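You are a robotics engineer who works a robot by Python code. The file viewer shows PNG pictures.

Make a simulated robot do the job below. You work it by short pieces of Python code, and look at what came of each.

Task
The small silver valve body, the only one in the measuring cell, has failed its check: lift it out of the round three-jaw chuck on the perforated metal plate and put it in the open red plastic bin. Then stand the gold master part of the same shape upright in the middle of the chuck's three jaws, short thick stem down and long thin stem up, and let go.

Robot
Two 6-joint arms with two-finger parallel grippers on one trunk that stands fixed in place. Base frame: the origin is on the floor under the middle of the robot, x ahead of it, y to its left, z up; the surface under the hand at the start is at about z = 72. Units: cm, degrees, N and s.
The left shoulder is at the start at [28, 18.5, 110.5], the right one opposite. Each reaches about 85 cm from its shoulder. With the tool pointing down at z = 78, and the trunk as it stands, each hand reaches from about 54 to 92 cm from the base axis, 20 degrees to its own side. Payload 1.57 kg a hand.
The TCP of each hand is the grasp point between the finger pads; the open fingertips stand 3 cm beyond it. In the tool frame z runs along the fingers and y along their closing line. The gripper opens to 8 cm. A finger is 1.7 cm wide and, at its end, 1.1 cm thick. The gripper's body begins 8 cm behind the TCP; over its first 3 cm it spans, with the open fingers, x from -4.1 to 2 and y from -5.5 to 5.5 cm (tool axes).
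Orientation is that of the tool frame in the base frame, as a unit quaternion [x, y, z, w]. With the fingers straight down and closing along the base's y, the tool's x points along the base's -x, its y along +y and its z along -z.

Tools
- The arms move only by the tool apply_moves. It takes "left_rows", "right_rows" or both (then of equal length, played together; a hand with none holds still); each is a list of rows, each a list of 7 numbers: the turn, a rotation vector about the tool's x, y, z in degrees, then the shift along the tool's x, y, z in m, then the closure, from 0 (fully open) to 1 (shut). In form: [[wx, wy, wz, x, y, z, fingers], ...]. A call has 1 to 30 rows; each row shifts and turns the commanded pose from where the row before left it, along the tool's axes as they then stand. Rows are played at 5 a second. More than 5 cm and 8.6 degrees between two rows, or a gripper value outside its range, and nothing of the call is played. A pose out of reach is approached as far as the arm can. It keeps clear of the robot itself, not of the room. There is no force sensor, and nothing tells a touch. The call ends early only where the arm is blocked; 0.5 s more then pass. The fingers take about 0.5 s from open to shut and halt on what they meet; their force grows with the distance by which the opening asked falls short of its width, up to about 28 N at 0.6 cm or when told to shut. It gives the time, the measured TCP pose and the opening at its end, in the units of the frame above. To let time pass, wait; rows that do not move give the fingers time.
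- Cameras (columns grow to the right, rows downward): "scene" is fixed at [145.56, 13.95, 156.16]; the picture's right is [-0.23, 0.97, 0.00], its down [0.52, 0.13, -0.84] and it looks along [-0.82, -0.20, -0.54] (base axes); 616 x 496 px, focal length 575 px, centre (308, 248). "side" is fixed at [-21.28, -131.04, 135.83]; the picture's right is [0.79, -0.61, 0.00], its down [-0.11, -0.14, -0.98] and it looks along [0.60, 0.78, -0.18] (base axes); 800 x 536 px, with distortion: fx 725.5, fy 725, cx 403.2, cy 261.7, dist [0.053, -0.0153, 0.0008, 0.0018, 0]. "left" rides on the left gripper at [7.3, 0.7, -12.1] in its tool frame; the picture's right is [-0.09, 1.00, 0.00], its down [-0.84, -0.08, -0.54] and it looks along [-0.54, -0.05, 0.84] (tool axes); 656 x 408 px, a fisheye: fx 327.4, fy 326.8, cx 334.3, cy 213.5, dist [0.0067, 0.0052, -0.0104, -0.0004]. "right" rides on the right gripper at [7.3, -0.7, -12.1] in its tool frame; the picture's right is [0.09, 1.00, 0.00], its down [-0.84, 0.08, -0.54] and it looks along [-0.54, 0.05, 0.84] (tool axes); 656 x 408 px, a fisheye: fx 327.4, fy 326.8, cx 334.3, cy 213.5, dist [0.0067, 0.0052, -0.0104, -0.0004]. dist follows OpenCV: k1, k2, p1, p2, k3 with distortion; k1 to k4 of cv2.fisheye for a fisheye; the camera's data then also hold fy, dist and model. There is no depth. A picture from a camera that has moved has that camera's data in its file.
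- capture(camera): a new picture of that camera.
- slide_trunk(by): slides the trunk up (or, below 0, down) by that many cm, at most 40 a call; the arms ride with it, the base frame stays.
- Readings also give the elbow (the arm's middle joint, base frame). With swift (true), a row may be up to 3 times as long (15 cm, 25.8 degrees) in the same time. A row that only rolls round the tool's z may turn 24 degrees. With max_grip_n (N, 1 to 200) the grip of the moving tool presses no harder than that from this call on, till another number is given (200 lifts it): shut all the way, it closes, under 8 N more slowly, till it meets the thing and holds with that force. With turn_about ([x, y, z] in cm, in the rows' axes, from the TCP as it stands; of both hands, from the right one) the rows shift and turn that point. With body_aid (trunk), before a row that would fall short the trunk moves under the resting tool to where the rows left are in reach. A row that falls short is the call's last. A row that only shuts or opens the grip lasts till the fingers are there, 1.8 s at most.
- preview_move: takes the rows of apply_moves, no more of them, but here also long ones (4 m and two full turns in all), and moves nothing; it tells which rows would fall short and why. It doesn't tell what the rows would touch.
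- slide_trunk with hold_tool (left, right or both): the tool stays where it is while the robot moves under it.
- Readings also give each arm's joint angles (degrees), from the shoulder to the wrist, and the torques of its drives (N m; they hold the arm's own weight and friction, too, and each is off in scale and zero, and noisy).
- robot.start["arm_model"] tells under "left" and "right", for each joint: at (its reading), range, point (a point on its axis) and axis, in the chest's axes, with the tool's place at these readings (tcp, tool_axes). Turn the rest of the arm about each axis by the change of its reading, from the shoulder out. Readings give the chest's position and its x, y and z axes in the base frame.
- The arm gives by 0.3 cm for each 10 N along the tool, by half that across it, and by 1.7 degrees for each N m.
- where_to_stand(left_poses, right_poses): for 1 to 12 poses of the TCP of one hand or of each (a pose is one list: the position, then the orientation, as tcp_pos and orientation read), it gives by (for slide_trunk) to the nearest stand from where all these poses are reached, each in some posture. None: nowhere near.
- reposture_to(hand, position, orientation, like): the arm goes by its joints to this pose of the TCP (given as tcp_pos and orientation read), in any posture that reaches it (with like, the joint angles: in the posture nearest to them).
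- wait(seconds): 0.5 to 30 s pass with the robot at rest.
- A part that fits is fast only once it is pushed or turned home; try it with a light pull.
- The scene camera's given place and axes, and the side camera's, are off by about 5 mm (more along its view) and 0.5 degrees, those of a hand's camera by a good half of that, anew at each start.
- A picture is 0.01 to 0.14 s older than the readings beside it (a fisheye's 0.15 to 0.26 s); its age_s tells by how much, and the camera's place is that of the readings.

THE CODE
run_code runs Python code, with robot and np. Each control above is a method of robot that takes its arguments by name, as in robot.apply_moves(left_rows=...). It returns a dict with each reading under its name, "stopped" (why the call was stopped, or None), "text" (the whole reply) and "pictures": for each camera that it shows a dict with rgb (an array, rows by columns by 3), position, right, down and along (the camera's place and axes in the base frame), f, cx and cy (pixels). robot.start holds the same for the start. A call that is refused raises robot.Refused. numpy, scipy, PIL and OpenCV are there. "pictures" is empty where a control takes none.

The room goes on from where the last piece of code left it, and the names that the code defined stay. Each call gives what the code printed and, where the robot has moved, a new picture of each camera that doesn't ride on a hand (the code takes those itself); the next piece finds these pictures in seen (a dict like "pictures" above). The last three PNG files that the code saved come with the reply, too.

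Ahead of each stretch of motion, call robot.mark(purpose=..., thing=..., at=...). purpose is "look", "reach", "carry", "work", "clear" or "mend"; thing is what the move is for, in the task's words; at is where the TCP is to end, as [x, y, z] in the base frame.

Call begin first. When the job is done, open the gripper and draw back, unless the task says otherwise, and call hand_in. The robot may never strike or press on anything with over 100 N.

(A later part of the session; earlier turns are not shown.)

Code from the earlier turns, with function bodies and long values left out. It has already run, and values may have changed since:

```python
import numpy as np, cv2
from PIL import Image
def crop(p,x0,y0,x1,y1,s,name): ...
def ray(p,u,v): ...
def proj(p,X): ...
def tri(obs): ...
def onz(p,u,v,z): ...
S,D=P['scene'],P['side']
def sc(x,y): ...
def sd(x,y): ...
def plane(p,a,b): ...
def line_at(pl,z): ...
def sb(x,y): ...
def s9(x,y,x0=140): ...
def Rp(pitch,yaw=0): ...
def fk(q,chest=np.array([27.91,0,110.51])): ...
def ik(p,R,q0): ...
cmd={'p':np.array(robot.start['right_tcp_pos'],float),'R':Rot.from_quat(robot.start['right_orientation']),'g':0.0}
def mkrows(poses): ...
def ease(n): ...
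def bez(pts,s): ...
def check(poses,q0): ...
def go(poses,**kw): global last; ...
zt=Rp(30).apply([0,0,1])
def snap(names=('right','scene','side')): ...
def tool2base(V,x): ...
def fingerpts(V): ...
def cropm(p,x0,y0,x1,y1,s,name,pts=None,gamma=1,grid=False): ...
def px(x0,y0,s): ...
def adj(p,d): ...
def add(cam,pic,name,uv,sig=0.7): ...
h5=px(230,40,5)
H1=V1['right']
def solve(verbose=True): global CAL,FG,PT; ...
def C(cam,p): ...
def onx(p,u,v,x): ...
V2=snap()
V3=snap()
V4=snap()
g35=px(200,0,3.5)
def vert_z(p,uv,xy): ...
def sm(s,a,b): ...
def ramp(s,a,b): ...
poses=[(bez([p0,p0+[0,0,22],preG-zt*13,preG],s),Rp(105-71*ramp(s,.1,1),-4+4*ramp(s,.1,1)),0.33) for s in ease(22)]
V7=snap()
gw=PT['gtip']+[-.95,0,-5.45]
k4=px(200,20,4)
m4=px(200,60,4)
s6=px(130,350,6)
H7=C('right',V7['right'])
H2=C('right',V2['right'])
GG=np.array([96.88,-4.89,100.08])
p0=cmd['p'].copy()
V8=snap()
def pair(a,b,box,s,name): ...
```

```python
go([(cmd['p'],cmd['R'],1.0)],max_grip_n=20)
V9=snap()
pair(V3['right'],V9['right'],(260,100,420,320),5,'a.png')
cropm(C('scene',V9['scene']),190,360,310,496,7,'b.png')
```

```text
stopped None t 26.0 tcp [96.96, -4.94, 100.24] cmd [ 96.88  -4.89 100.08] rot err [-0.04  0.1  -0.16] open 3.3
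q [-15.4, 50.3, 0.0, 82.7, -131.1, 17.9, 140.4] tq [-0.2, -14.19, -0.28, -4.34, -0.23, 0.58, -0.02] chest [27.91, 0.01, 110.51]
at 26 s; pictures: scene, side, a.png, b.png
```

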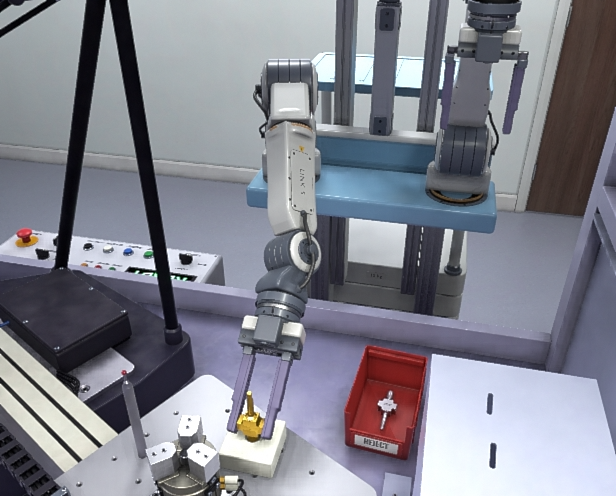

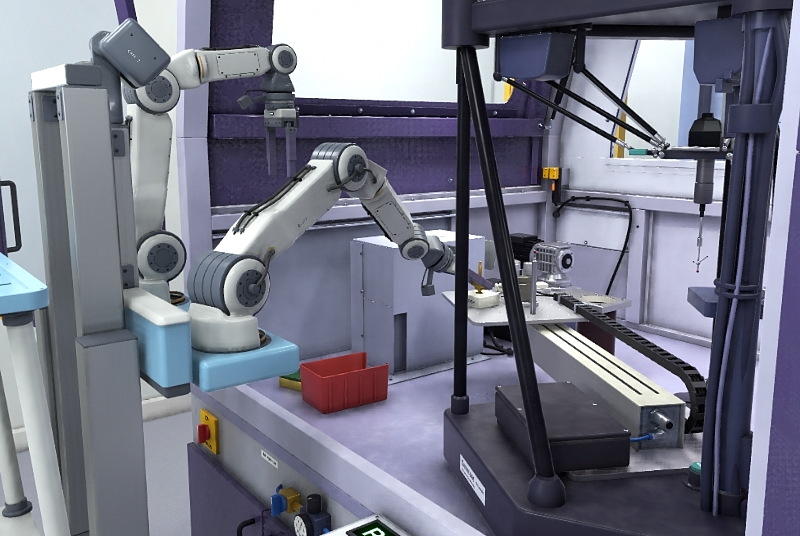

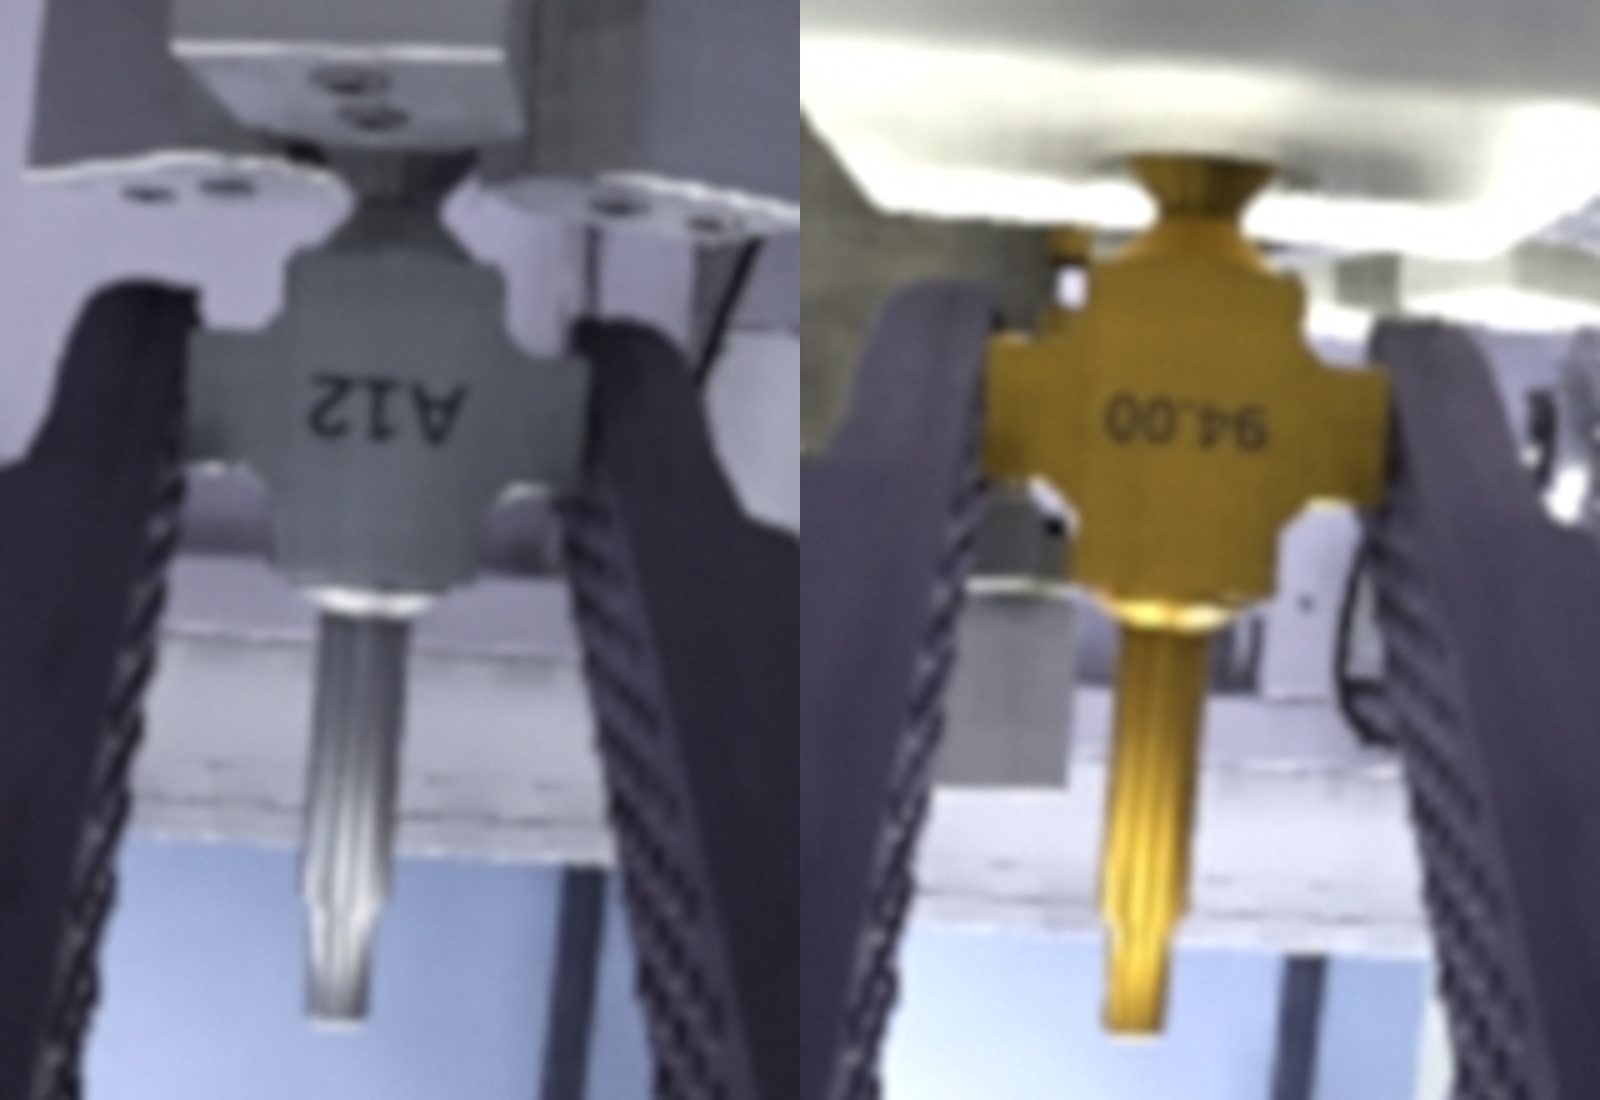

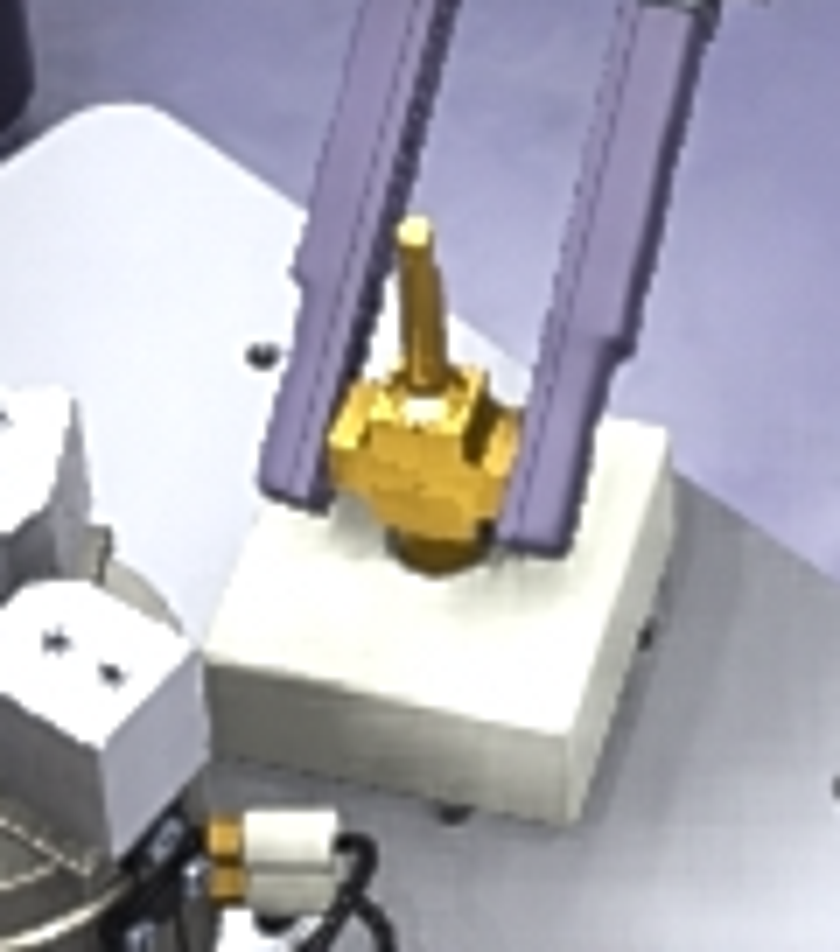

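```python
p0=cmd['p'].copy();HV=np.array([105.17,-9.90,110.2])
poses=[(bez([p0,p0+[0,0,6],p0+[0,0,12],HV+[-1.5,.9,3.5],HV],s),Rp(30),1.0) for s in ease(20)]
q=check(poses,last['right_joint angles'])
for p,R,g in poses[8:]:
    b=p+[1.33,0,-4.8];print('stem end',b.round(1),'r from chuck',np.hypot(b[0]-106.54,b[1]+9.96).round(1))
print(robot.preview_move(right_rows=mkrows(poses))['text'])
```

```text
[ 96.9  -4.9 100.2] step 0.1 0.0 [ -15.   50.    0.   83. -131.   18.  141.] e0.00 elb [ 54. -11. 129.] wr [ 77.  -5. 111.]
[ 96.9  -4.9 100.7] step 0.4 0.0 [ -15.   50.    0.   82. -130.   17.  139.] e0.00 elb [ 54. -11. 129.] wr [ 77.  -5. 112.]
[ 96.9  -4.9 101.4] step 0.7 0.0 [ -15.   49.    0.   82. -128.   17.  137.] e0.00 elb [ 54. -11. 129.] wr [ 77.  -5. 113.]
[ 96.9  -4.9 102.4] step 1.0 0.0 [ -15.   48.    0.   82. -125.   16.  134.] e0.00 elb [ 54. -11. 130.] wr [ 77.  -5. 114.]
[ 97.   -4.9 103.5] step 1.2 0.0 [ -15.   47.    0.   82. -120.   15.  129.] e0.00 elb [ 53. -12. 130.] wr [ 77.  -5. 115.]
[ 97.1  -5.  104.9] step 1.3 0.0 [ -15.   46.    0.   81. -114.   14.  123.] e0.00 elb [ 53. -12. 131.] wr [ 78.  -5. 116.]
[ 97.3  -5.2 106.3] step 1.4 0.0 [ -15.   45.    0.   80. -107.   13.  115.] e0.00 elb [ 53. -12. 131.] wr [ 78.  -5. 118.]
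[ 97.7  -5.4 107.7] step 1.5 0.0 [-15.  44.   0.  78. -97.  13. 104.] e0.00 elb [ 53. -12. 132.] wr [ 78.  -5. 119.]
[ 98.3  -5.8 109. ] step 1.5 0.0 [-14.  44.   0.  76. -85.  12.  92.] e0.00 elb [ 53. -12. 132.] wr [ 79.  -6. 120.]
[ 99.1  -6.2 110.1] step 1.4 0.0 [-13.  45.   0.  72. -73.  12.  79.] e0.00 elb [ 53. -13. 131.] wr [ 80.  -6. 121.]
[100.   -6.8 111. ] step 1.4 0.0 [-13.  45.   0.  69. -61.  12.  66.] e0.00 elb [ 53. -13. 131.] wr [ 81.  -7. 122.]
[101.   -7.4 111.5] step 1.3 0.0 [-12.  47.   0.  65. -50.  13.  55.] e0.00 elb [ 54. -13. 130.] wr [ 82.  -7. 123.]
[102.   -8.  111.8] step 1.2 0.0 [-11.  49.   0.  61. -42.  14.  46.] e0.00 elb [ 54. -13. 130.] wr [ 83.  -8. 123.]
[103.   -8.6 111.8] step 1.1 0.0 [-10.  51.   0.  57. -35.  15.  40.] e0.00 elb [ 55. -14. 129.] wr [ 83.  -9. 123.]
[103.8  -9.  111.6] step 0.9 0.0 [-10.  52.   0.  54. -31.  16.  35.] e0.00 elb [ 56. -14. 128.] wr [ 84.  -9. 123.]
[104.3  -9.4 111.3] step 0.8 0.0 [ -9.  54.   0.  52. -29.  17.  32.] e0.00 elb [ 56. -14. 127.] wr [ 85.  -9. 123.]
[104.8  -9.7 110.9] step 0.6 0.0 [ -9.  55.   0.  50. -27.  17.  31.] e0.00 elb [ 57. -14. 126.] wr [ 85. -10. 122.]
[105.   -9.8 110.5] step 0.5 0.0 [ -9.  56.   0.  49. -27.  17.  30.] e0.00 elb [ 57. -14. 126.] wr [ 86. -10. 122.]
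[105.1  -9.9 110.3] step 0.3 0.0 [ -8.  56.   0.  49. -26.  17.  30.] e0.00 elb [ 57. -14. 126.] wr [ 86. -10. 122.]
[105.2  -9.9 110.2] step 0.1 0.0 [ -8.  57.   0.  49. -26.  17.  30.] e0.00 elb [ 57. -14. 126.] wr [ 86. -10. 121.]
stem end [ 99.7  -5.8 104.2] r from chuck 8.1
stem end [100.4  -6.2 105.3] r from chuck 7.2
stem end [101.4  -6.8 106.2] r from chuck 6.1
stem end [102.4  -7.4 106.7] r from chuck 4.9
stem end [103.4  -8.  107. ] r from chuck 3.7
stem end [104.3  -8.6 107. ] r from chuck 2.6
stem end [105.1  -9.  106.8] r from chuck 1.7
stem end [105.7  -9.4 106.5] r from chuck 1.0
stem end [106.1  -9.7 106.1] r from chuck 0.5
stem end [106.3  -9.8 105.7] r from chuck 0.3
stem end [106.5  -9.9 105.5] r from chuck 0.1
stem end [106.5  -9.9 105.4] r from chuck 0.1
every row is in reach
at 26 s; pictures: scene, side
```

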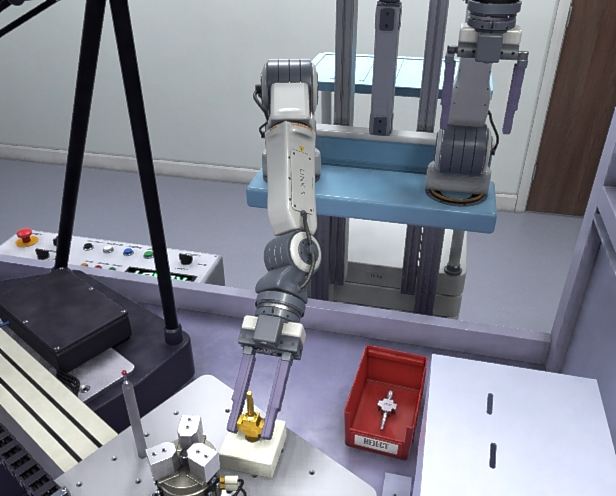

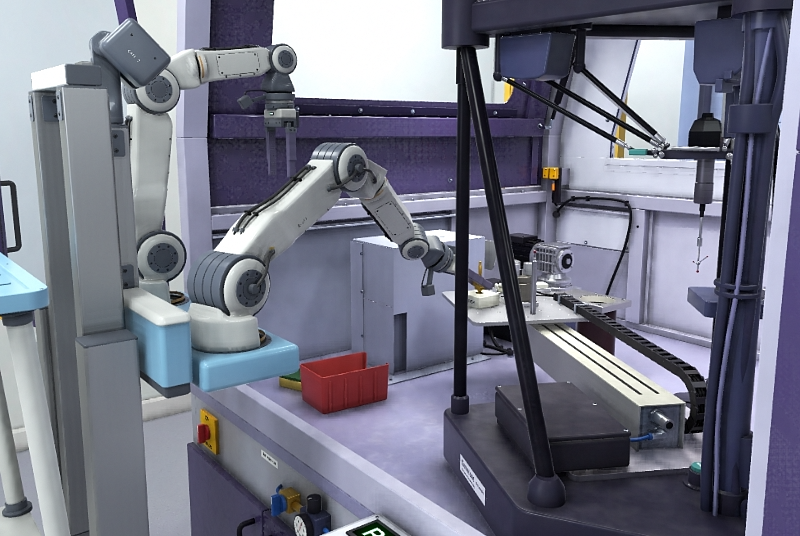

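```python
robot.mark(purpose='carry',thing='gold master part',at=[105.2,-9.9,107.4])
go(poses)
V10=snap()
pair(V4['right'],V10['right'],(250,0,430,320),4,'a.png')
ax=[[106.53,-9.96,z] for z in (102.6,104.37,V10['p'][2]-4.8,V10['p'][2]+4.73)]
cropm(C('scene',V10['scene']),130,360,250,496,8,'b.png',ax)
cropm(C('right',V10['right']),250,40,430,320,4,'c.png',ax+[PT[n] for n in ['hRi','hLi','hNi']])
```

```text
stopped None t 30.4 tcp [105.18, -10.08, 110.34] cmd [105.17  -9.9  110.2 ] rot err [0.  0.1 0. ] open 3.3
q [-8.4, 56.1, 0.0, 49.1, -26.3, 16.8, 29.5] tq [-0.2, -15.93, -0.35, -5.32, -0.34, -0.98, 0.03] chest [27.91, 0.01, 110.51]
at 30 s; pictures: scene, side, a.png, b.png, c.png
```

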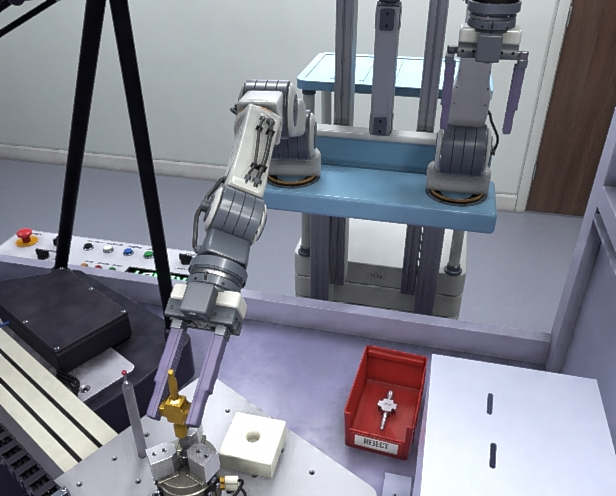

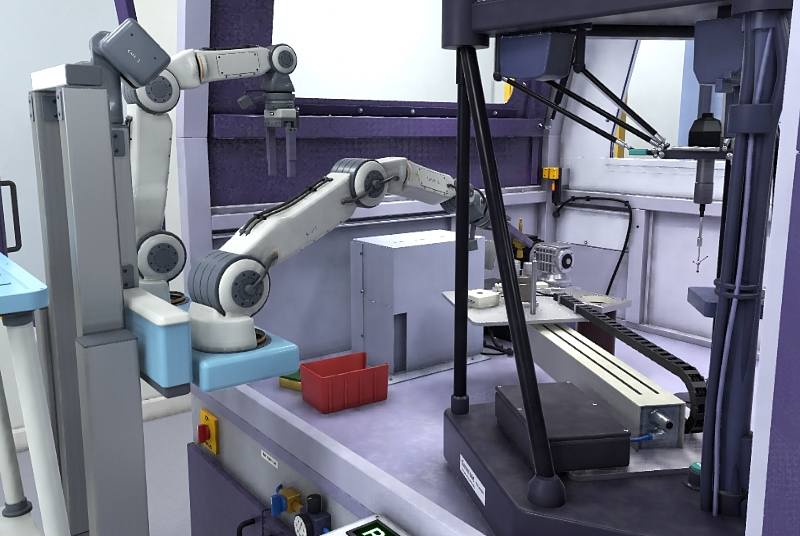

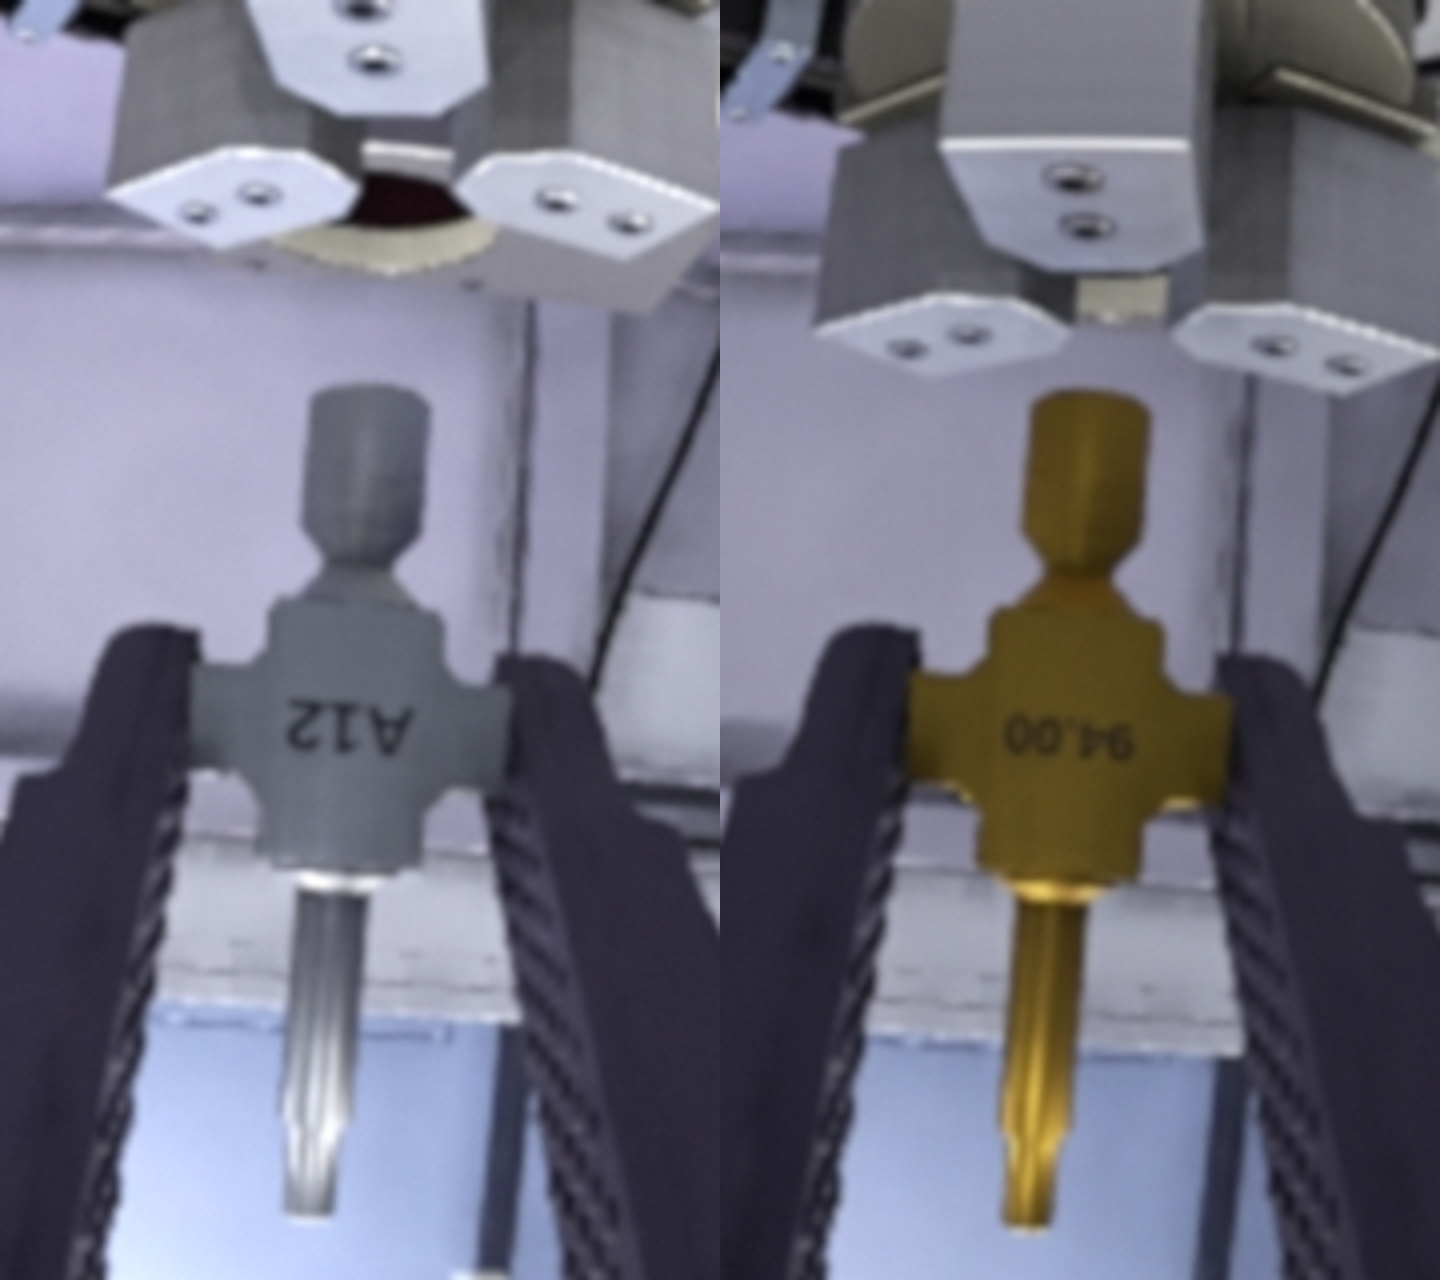

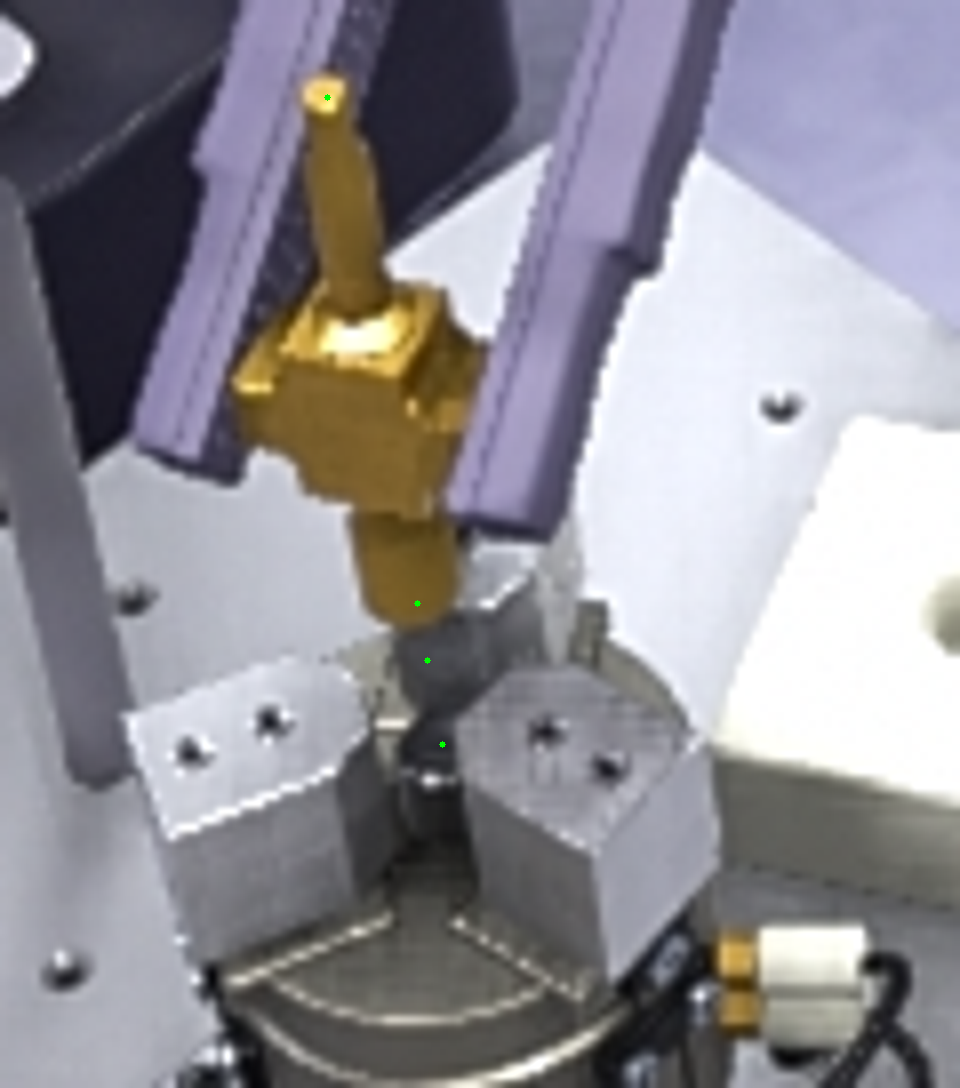

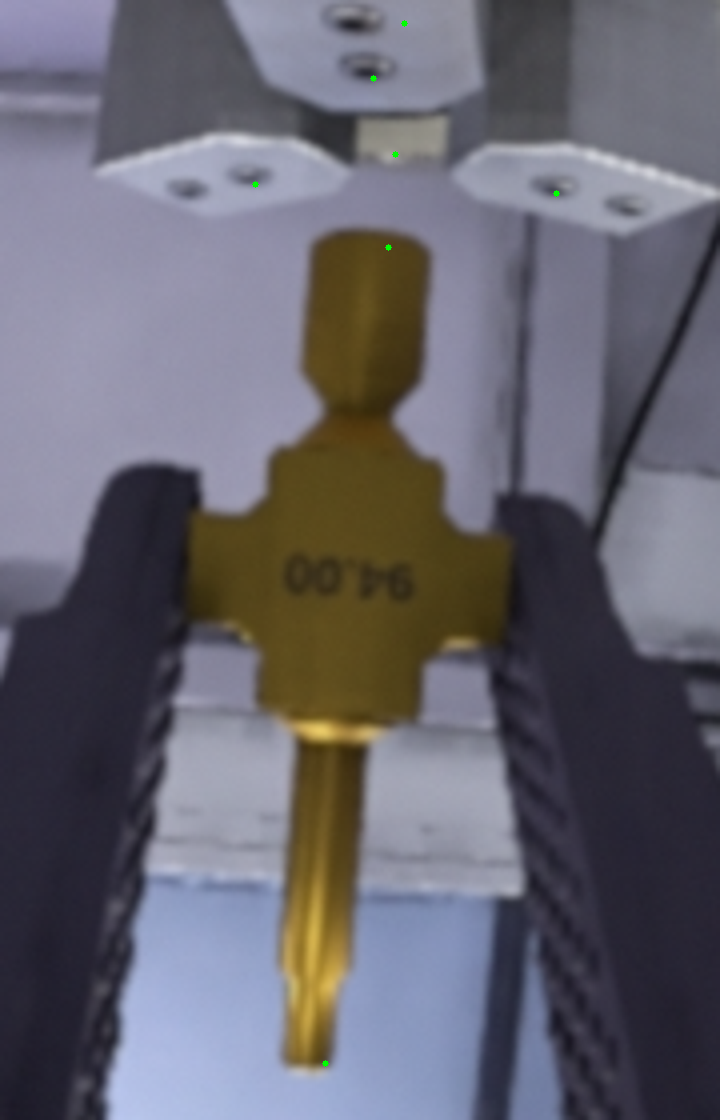

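```python
p0=cmd['p'].copy();P1=np.array([105.19,-9.84,108.2])
go([(p0+(P1-p0)*np.array([min(1,2*s),min(1,2*s),s]),Rp(30),1.0) for s in ease(6)])
V11=snap()
pair(V3['right'],V11['right'],(250,60,430,320),4,'a.png')
ax=[[106.53,-9.96,z] for z in (102.6,104.37,V11['p'][2]-4.8,V11['p'][2]+4.73)]
cropm(C('scene',V11['scene']),130,360,250,496,8,'b.png',ax)
cropm(C('right',V11['right']),250,40,430,320,4,'c.png',ax+[PT[n] for n in ['hRi','hLi','hNi']])
```

```text
stopped None t 32.0 tcp [105.04, -9.78, 108.24] cmd [105.19  -9.84 108.2 ] rot err [0.  0.1 0. ] open 3.3
q [-8.6, 57.4, 0.0, 50.5, -31.5, 14.6, 35.0] tq [-0.36, -16.05, -0.31, -5.34, -0.33, -0.97, 0.02] chest [27.91, 0.01, 110.51]
at 32 s; pictures: scene, side, a.png, b.png, c.png
```

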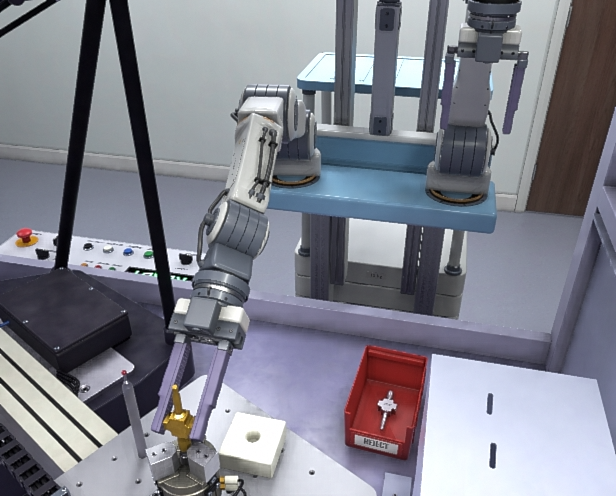

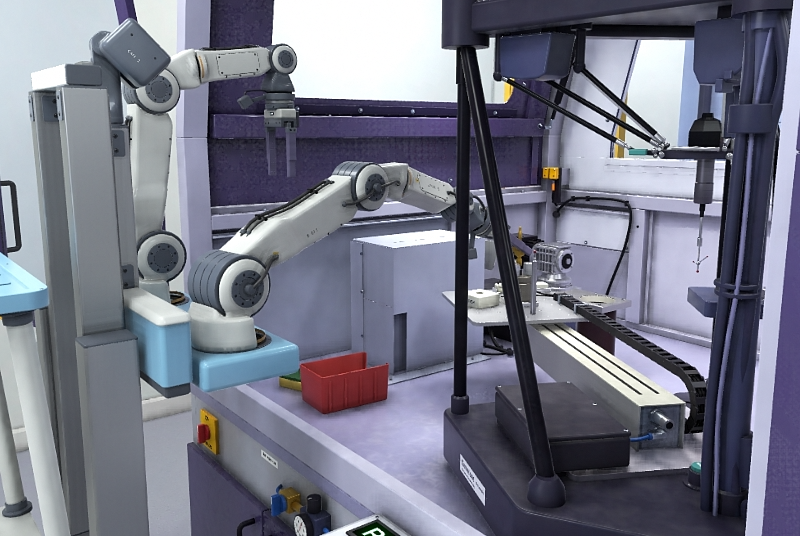

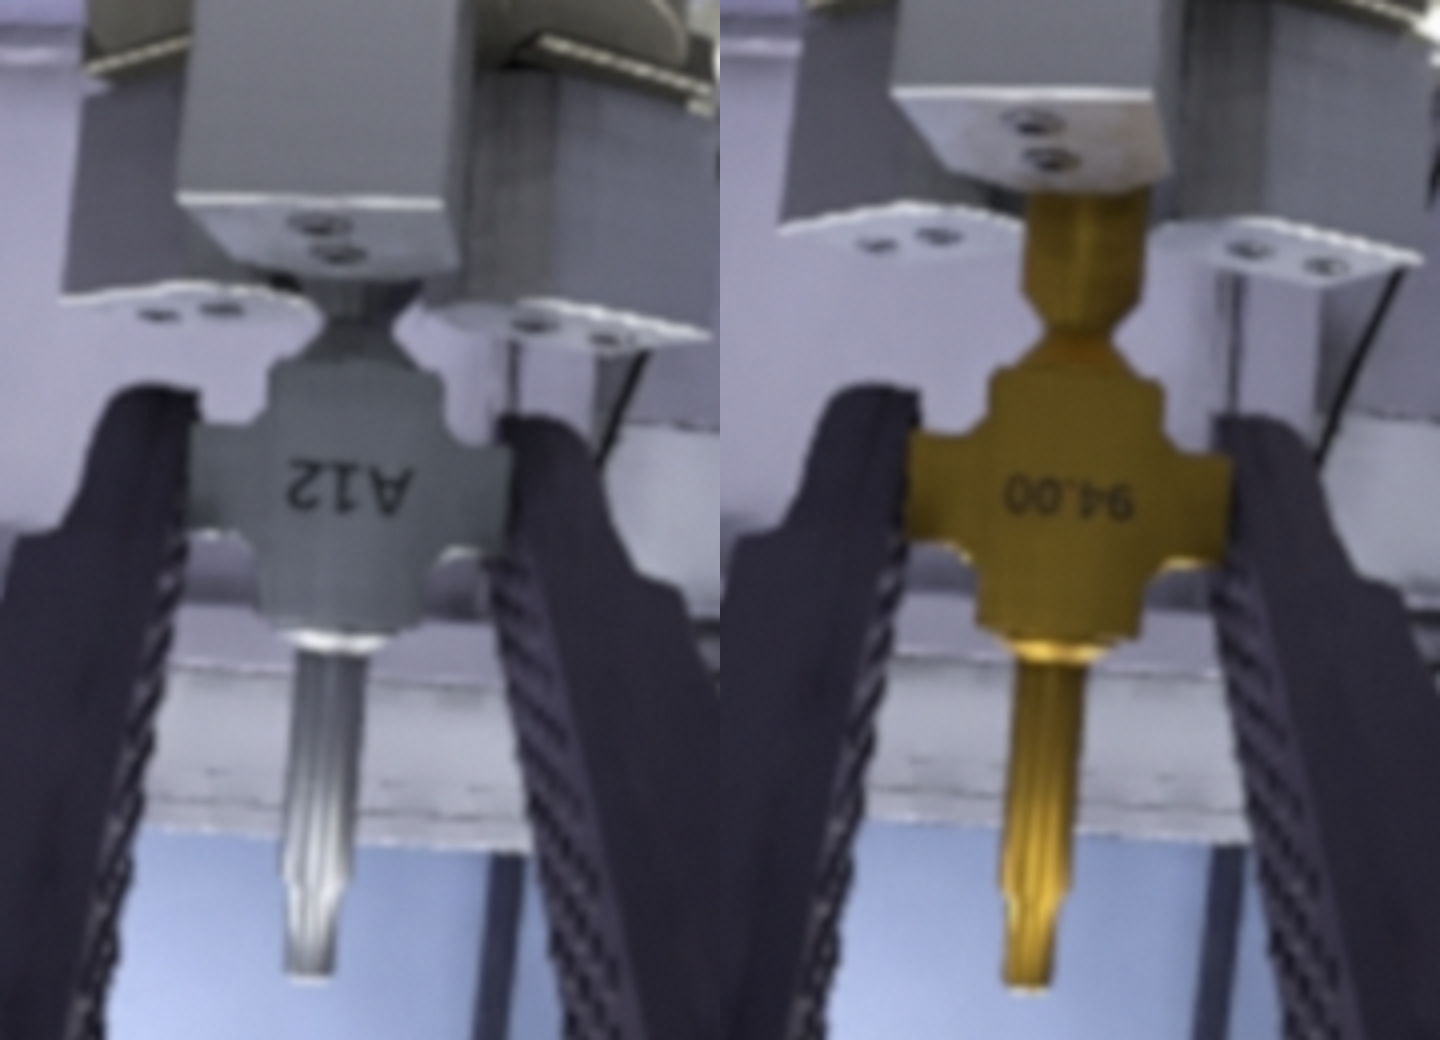

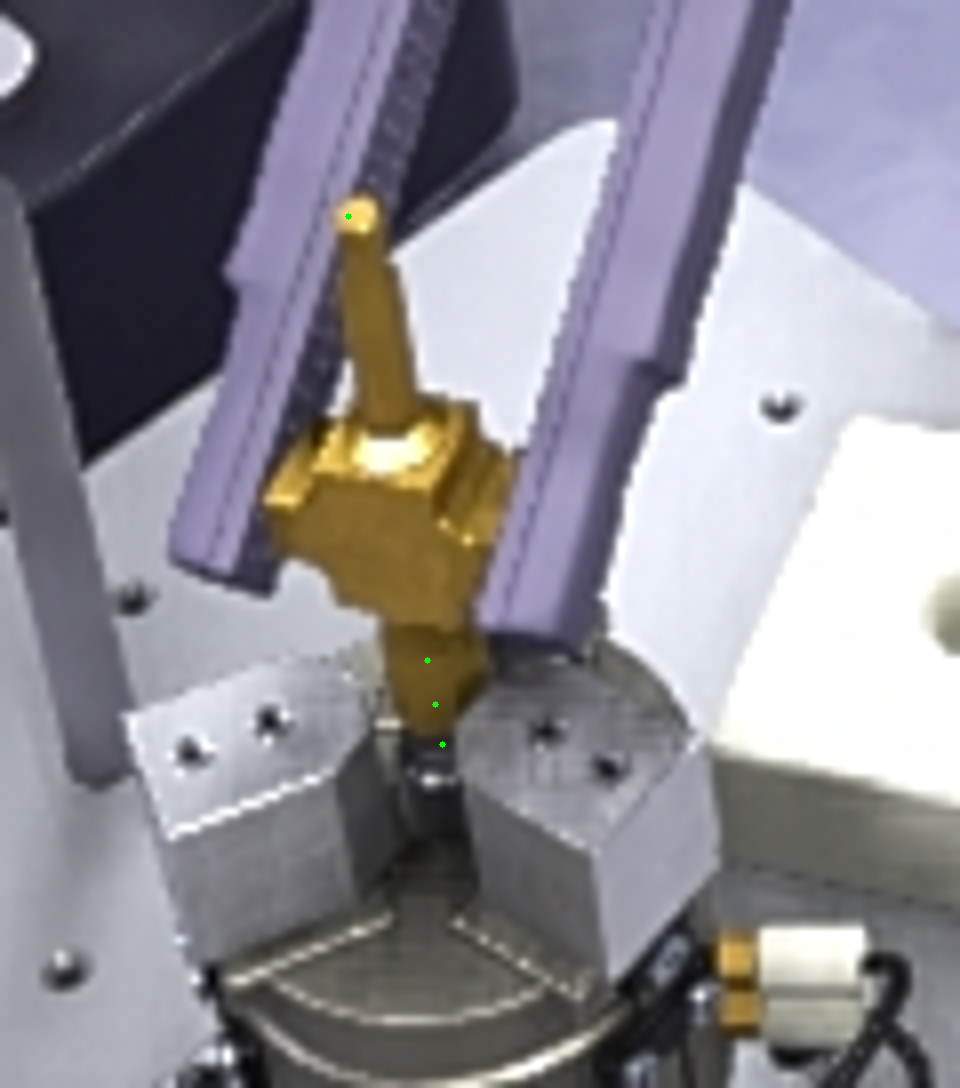

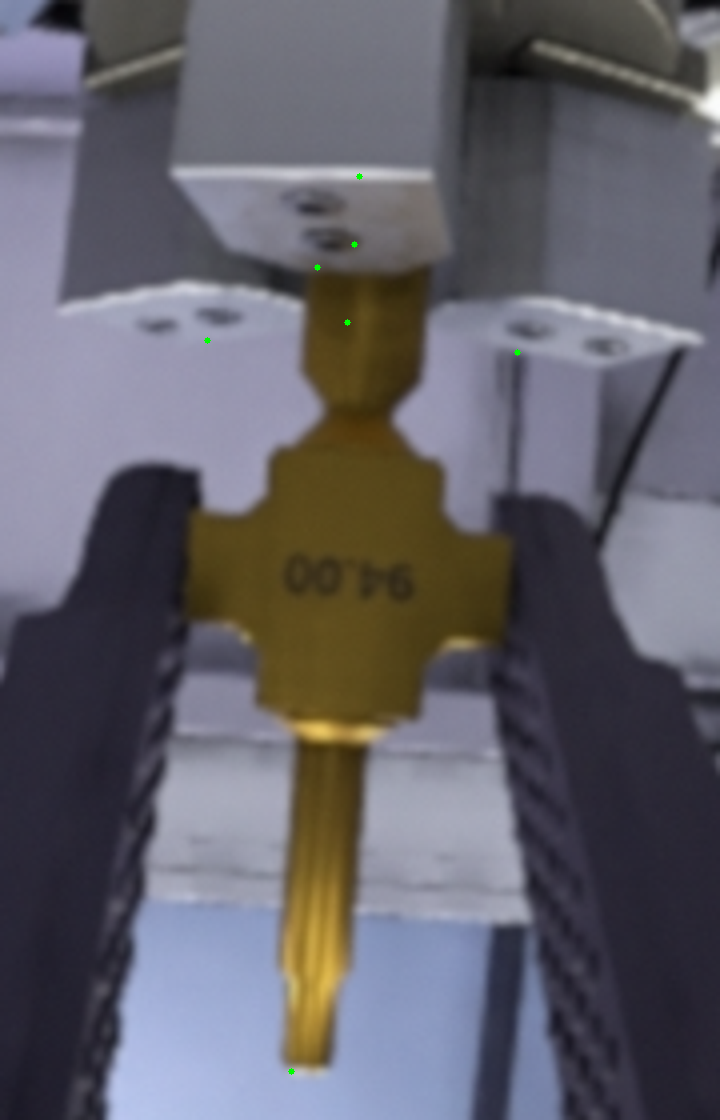

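```python
p0=cmd['p'].copy();P2=np.array([105.20,-9.90,107.13])
go([(p0+(P2-p0)*np.array([min(1,2*s),min(1,2*s),s]),Rp(30),1.0) for s in ease(6)])
V12=snap()
pair(V3['right'],V12['right'],(250,90,430,320),4.4,'a.png')
pair(S,V12['scene'],(140,380,230,496),8,'b.png')
```

```text
stopped None t 33.4 tcp [105.18, -9.96, 107.42] cmd [105.2   -9.9  107.13] rot err [-0.1  -0.   -0.06] open 3.3
q [-8.4, 57.8, 0.0, 51.7, -34.7, 13.0, 38.2] tq [-0.04, -15.14, -0.29, -4.19, -0.22, -0.5, 0.01] chest [27.9, 0.01, 110.52]
at 33 s; pictures: scene, side, a.png, b.png
```

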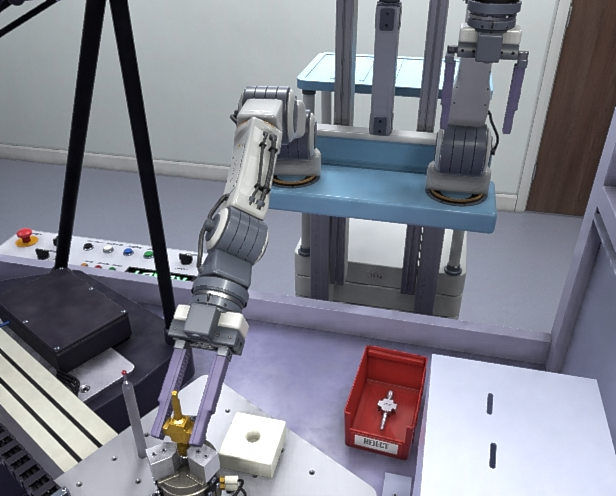

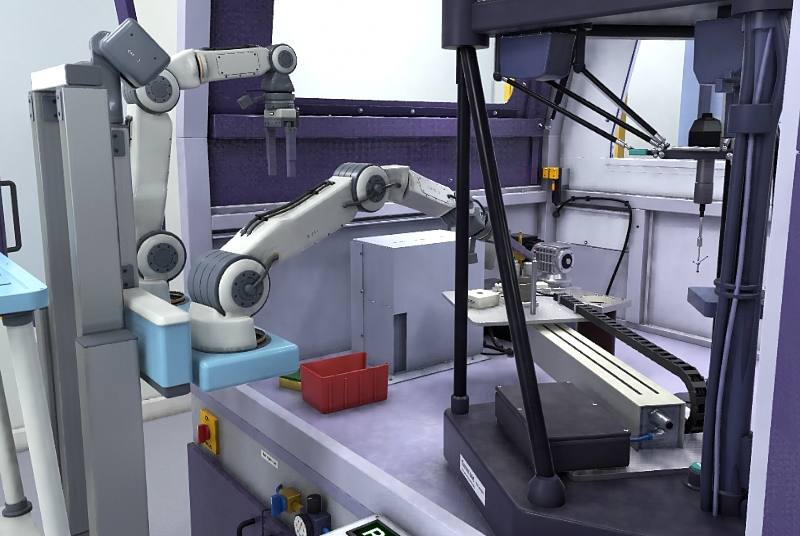

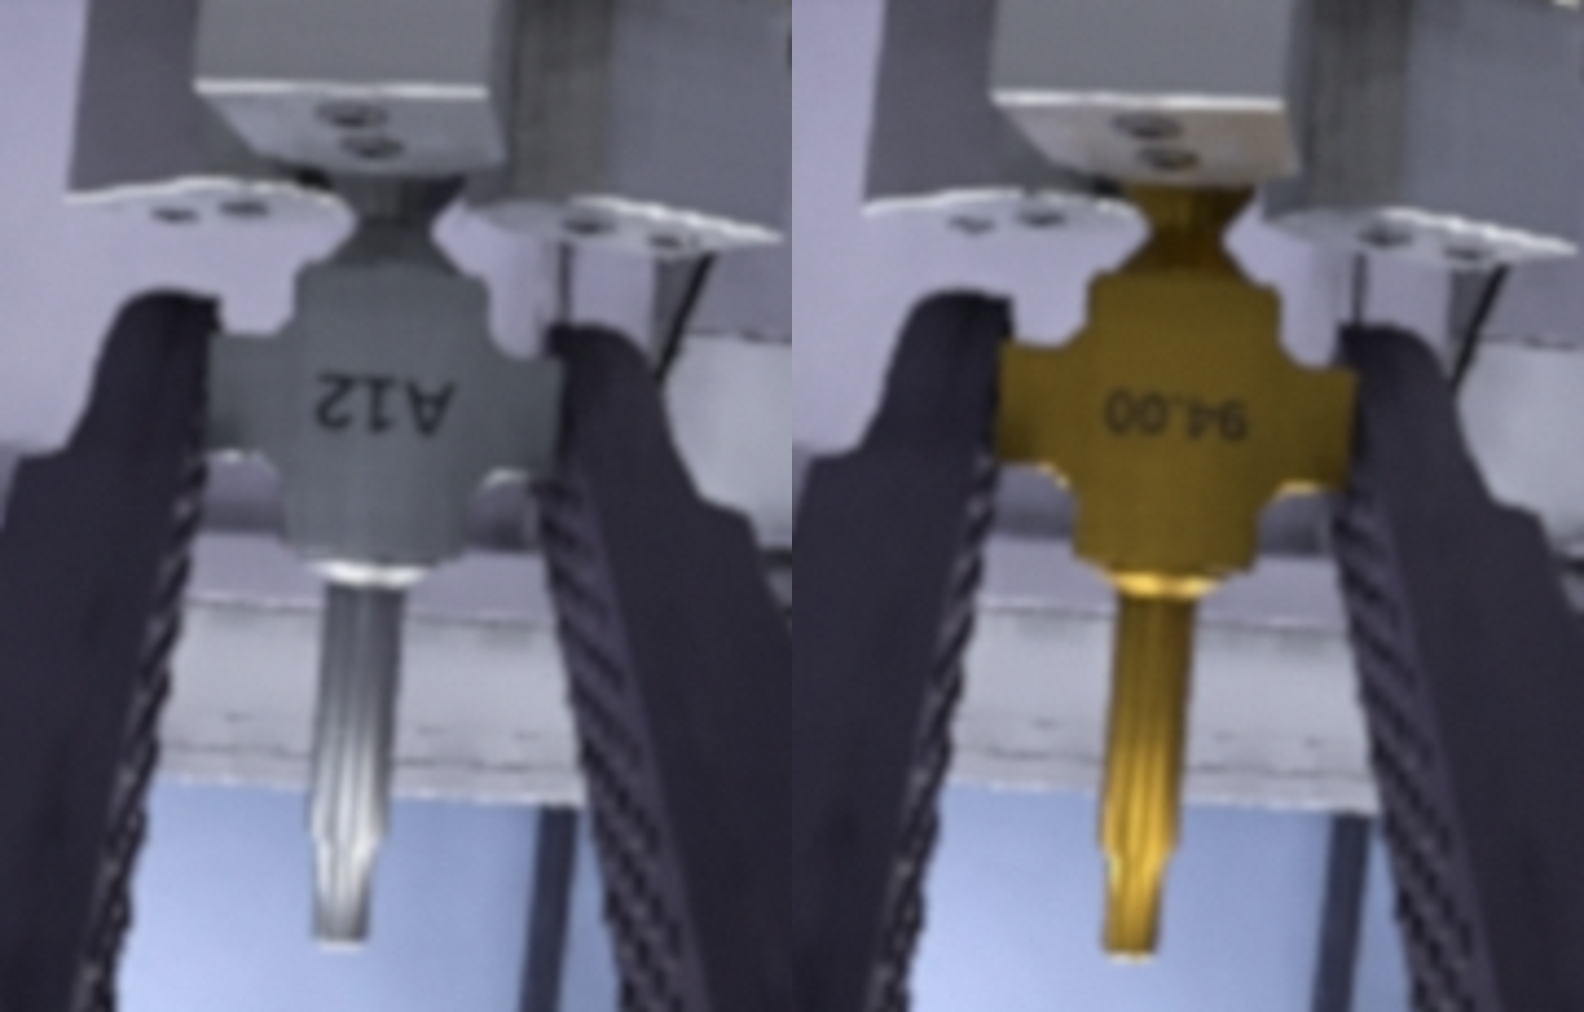

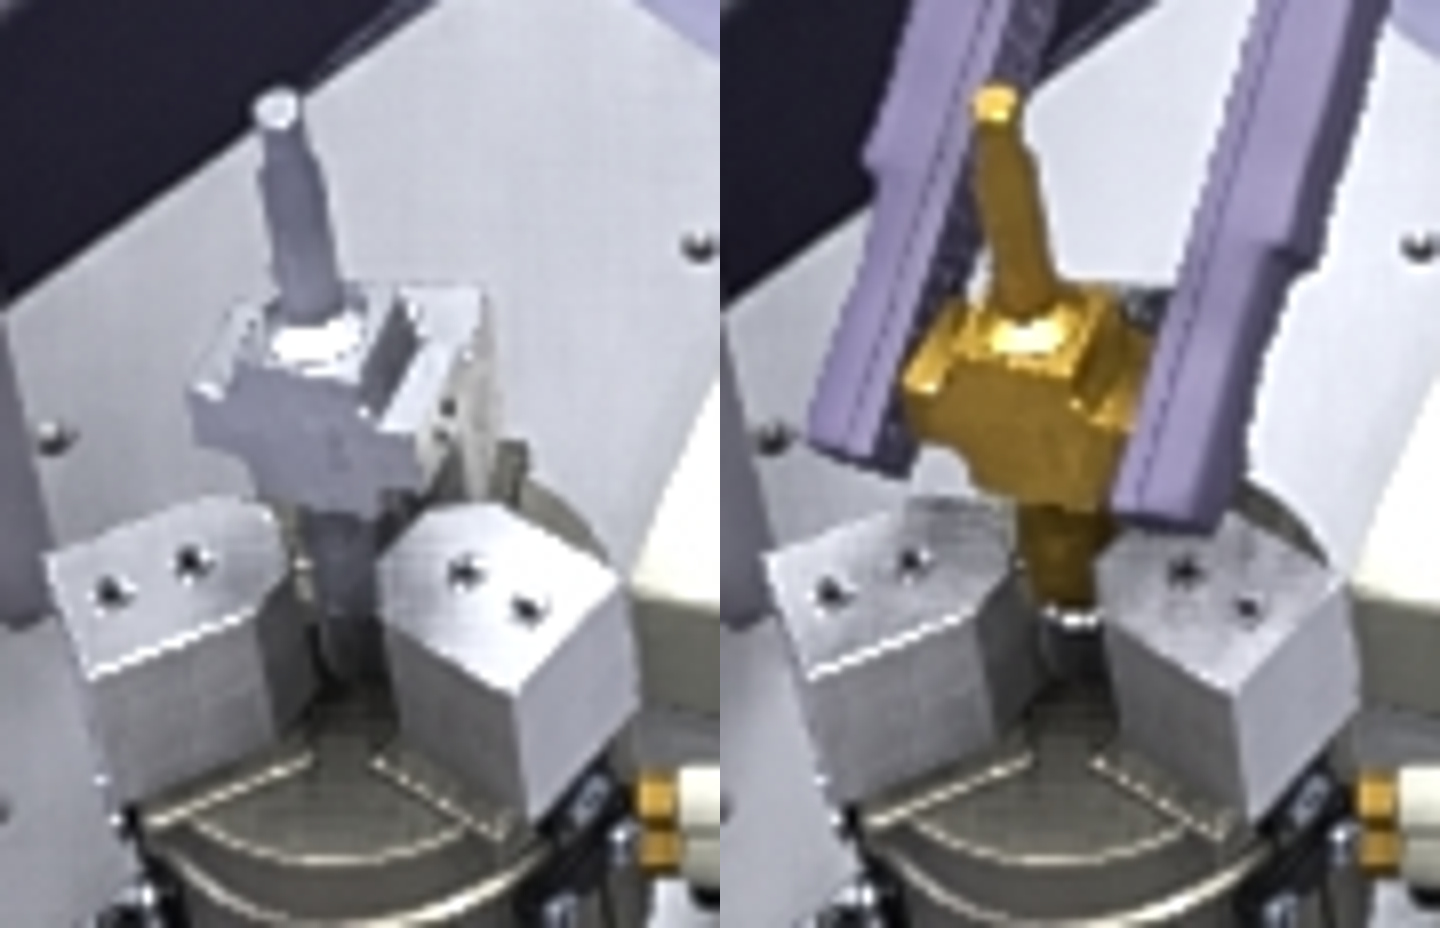

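```python
OUT=P2-zt*14+np.array([0,0,3.])
robot.mark(purpose='clear',thing='gold master part',at=[float(v) for v in OUT.round(1)])
go([(P2,Rp(30),0.3)])
V13=snap()
pair(V2['right'],V13['right'],(250,90,430,320),4.4,'a.png')
pair(S,V13['scene'],(140,380,230,496),8,'b.png')
```

```text
stopped None t 33.9 tcp [105.26, -9.91, 107.18] cmd [105.2   -9.9  107.13] rot err [-0.1  -0.   -0.06] open 5.64
q [-8.4, 57.9, 0.0, 51.9, -35.4, 12.8, 38.9] tq [-0.23, -16.23, -0.26, -5.26, -0.2, -0.78, 0.0] chest [27.9, 0.01, 110.51]
at 34 s; pictures: scene, side, a.png, b.png
```

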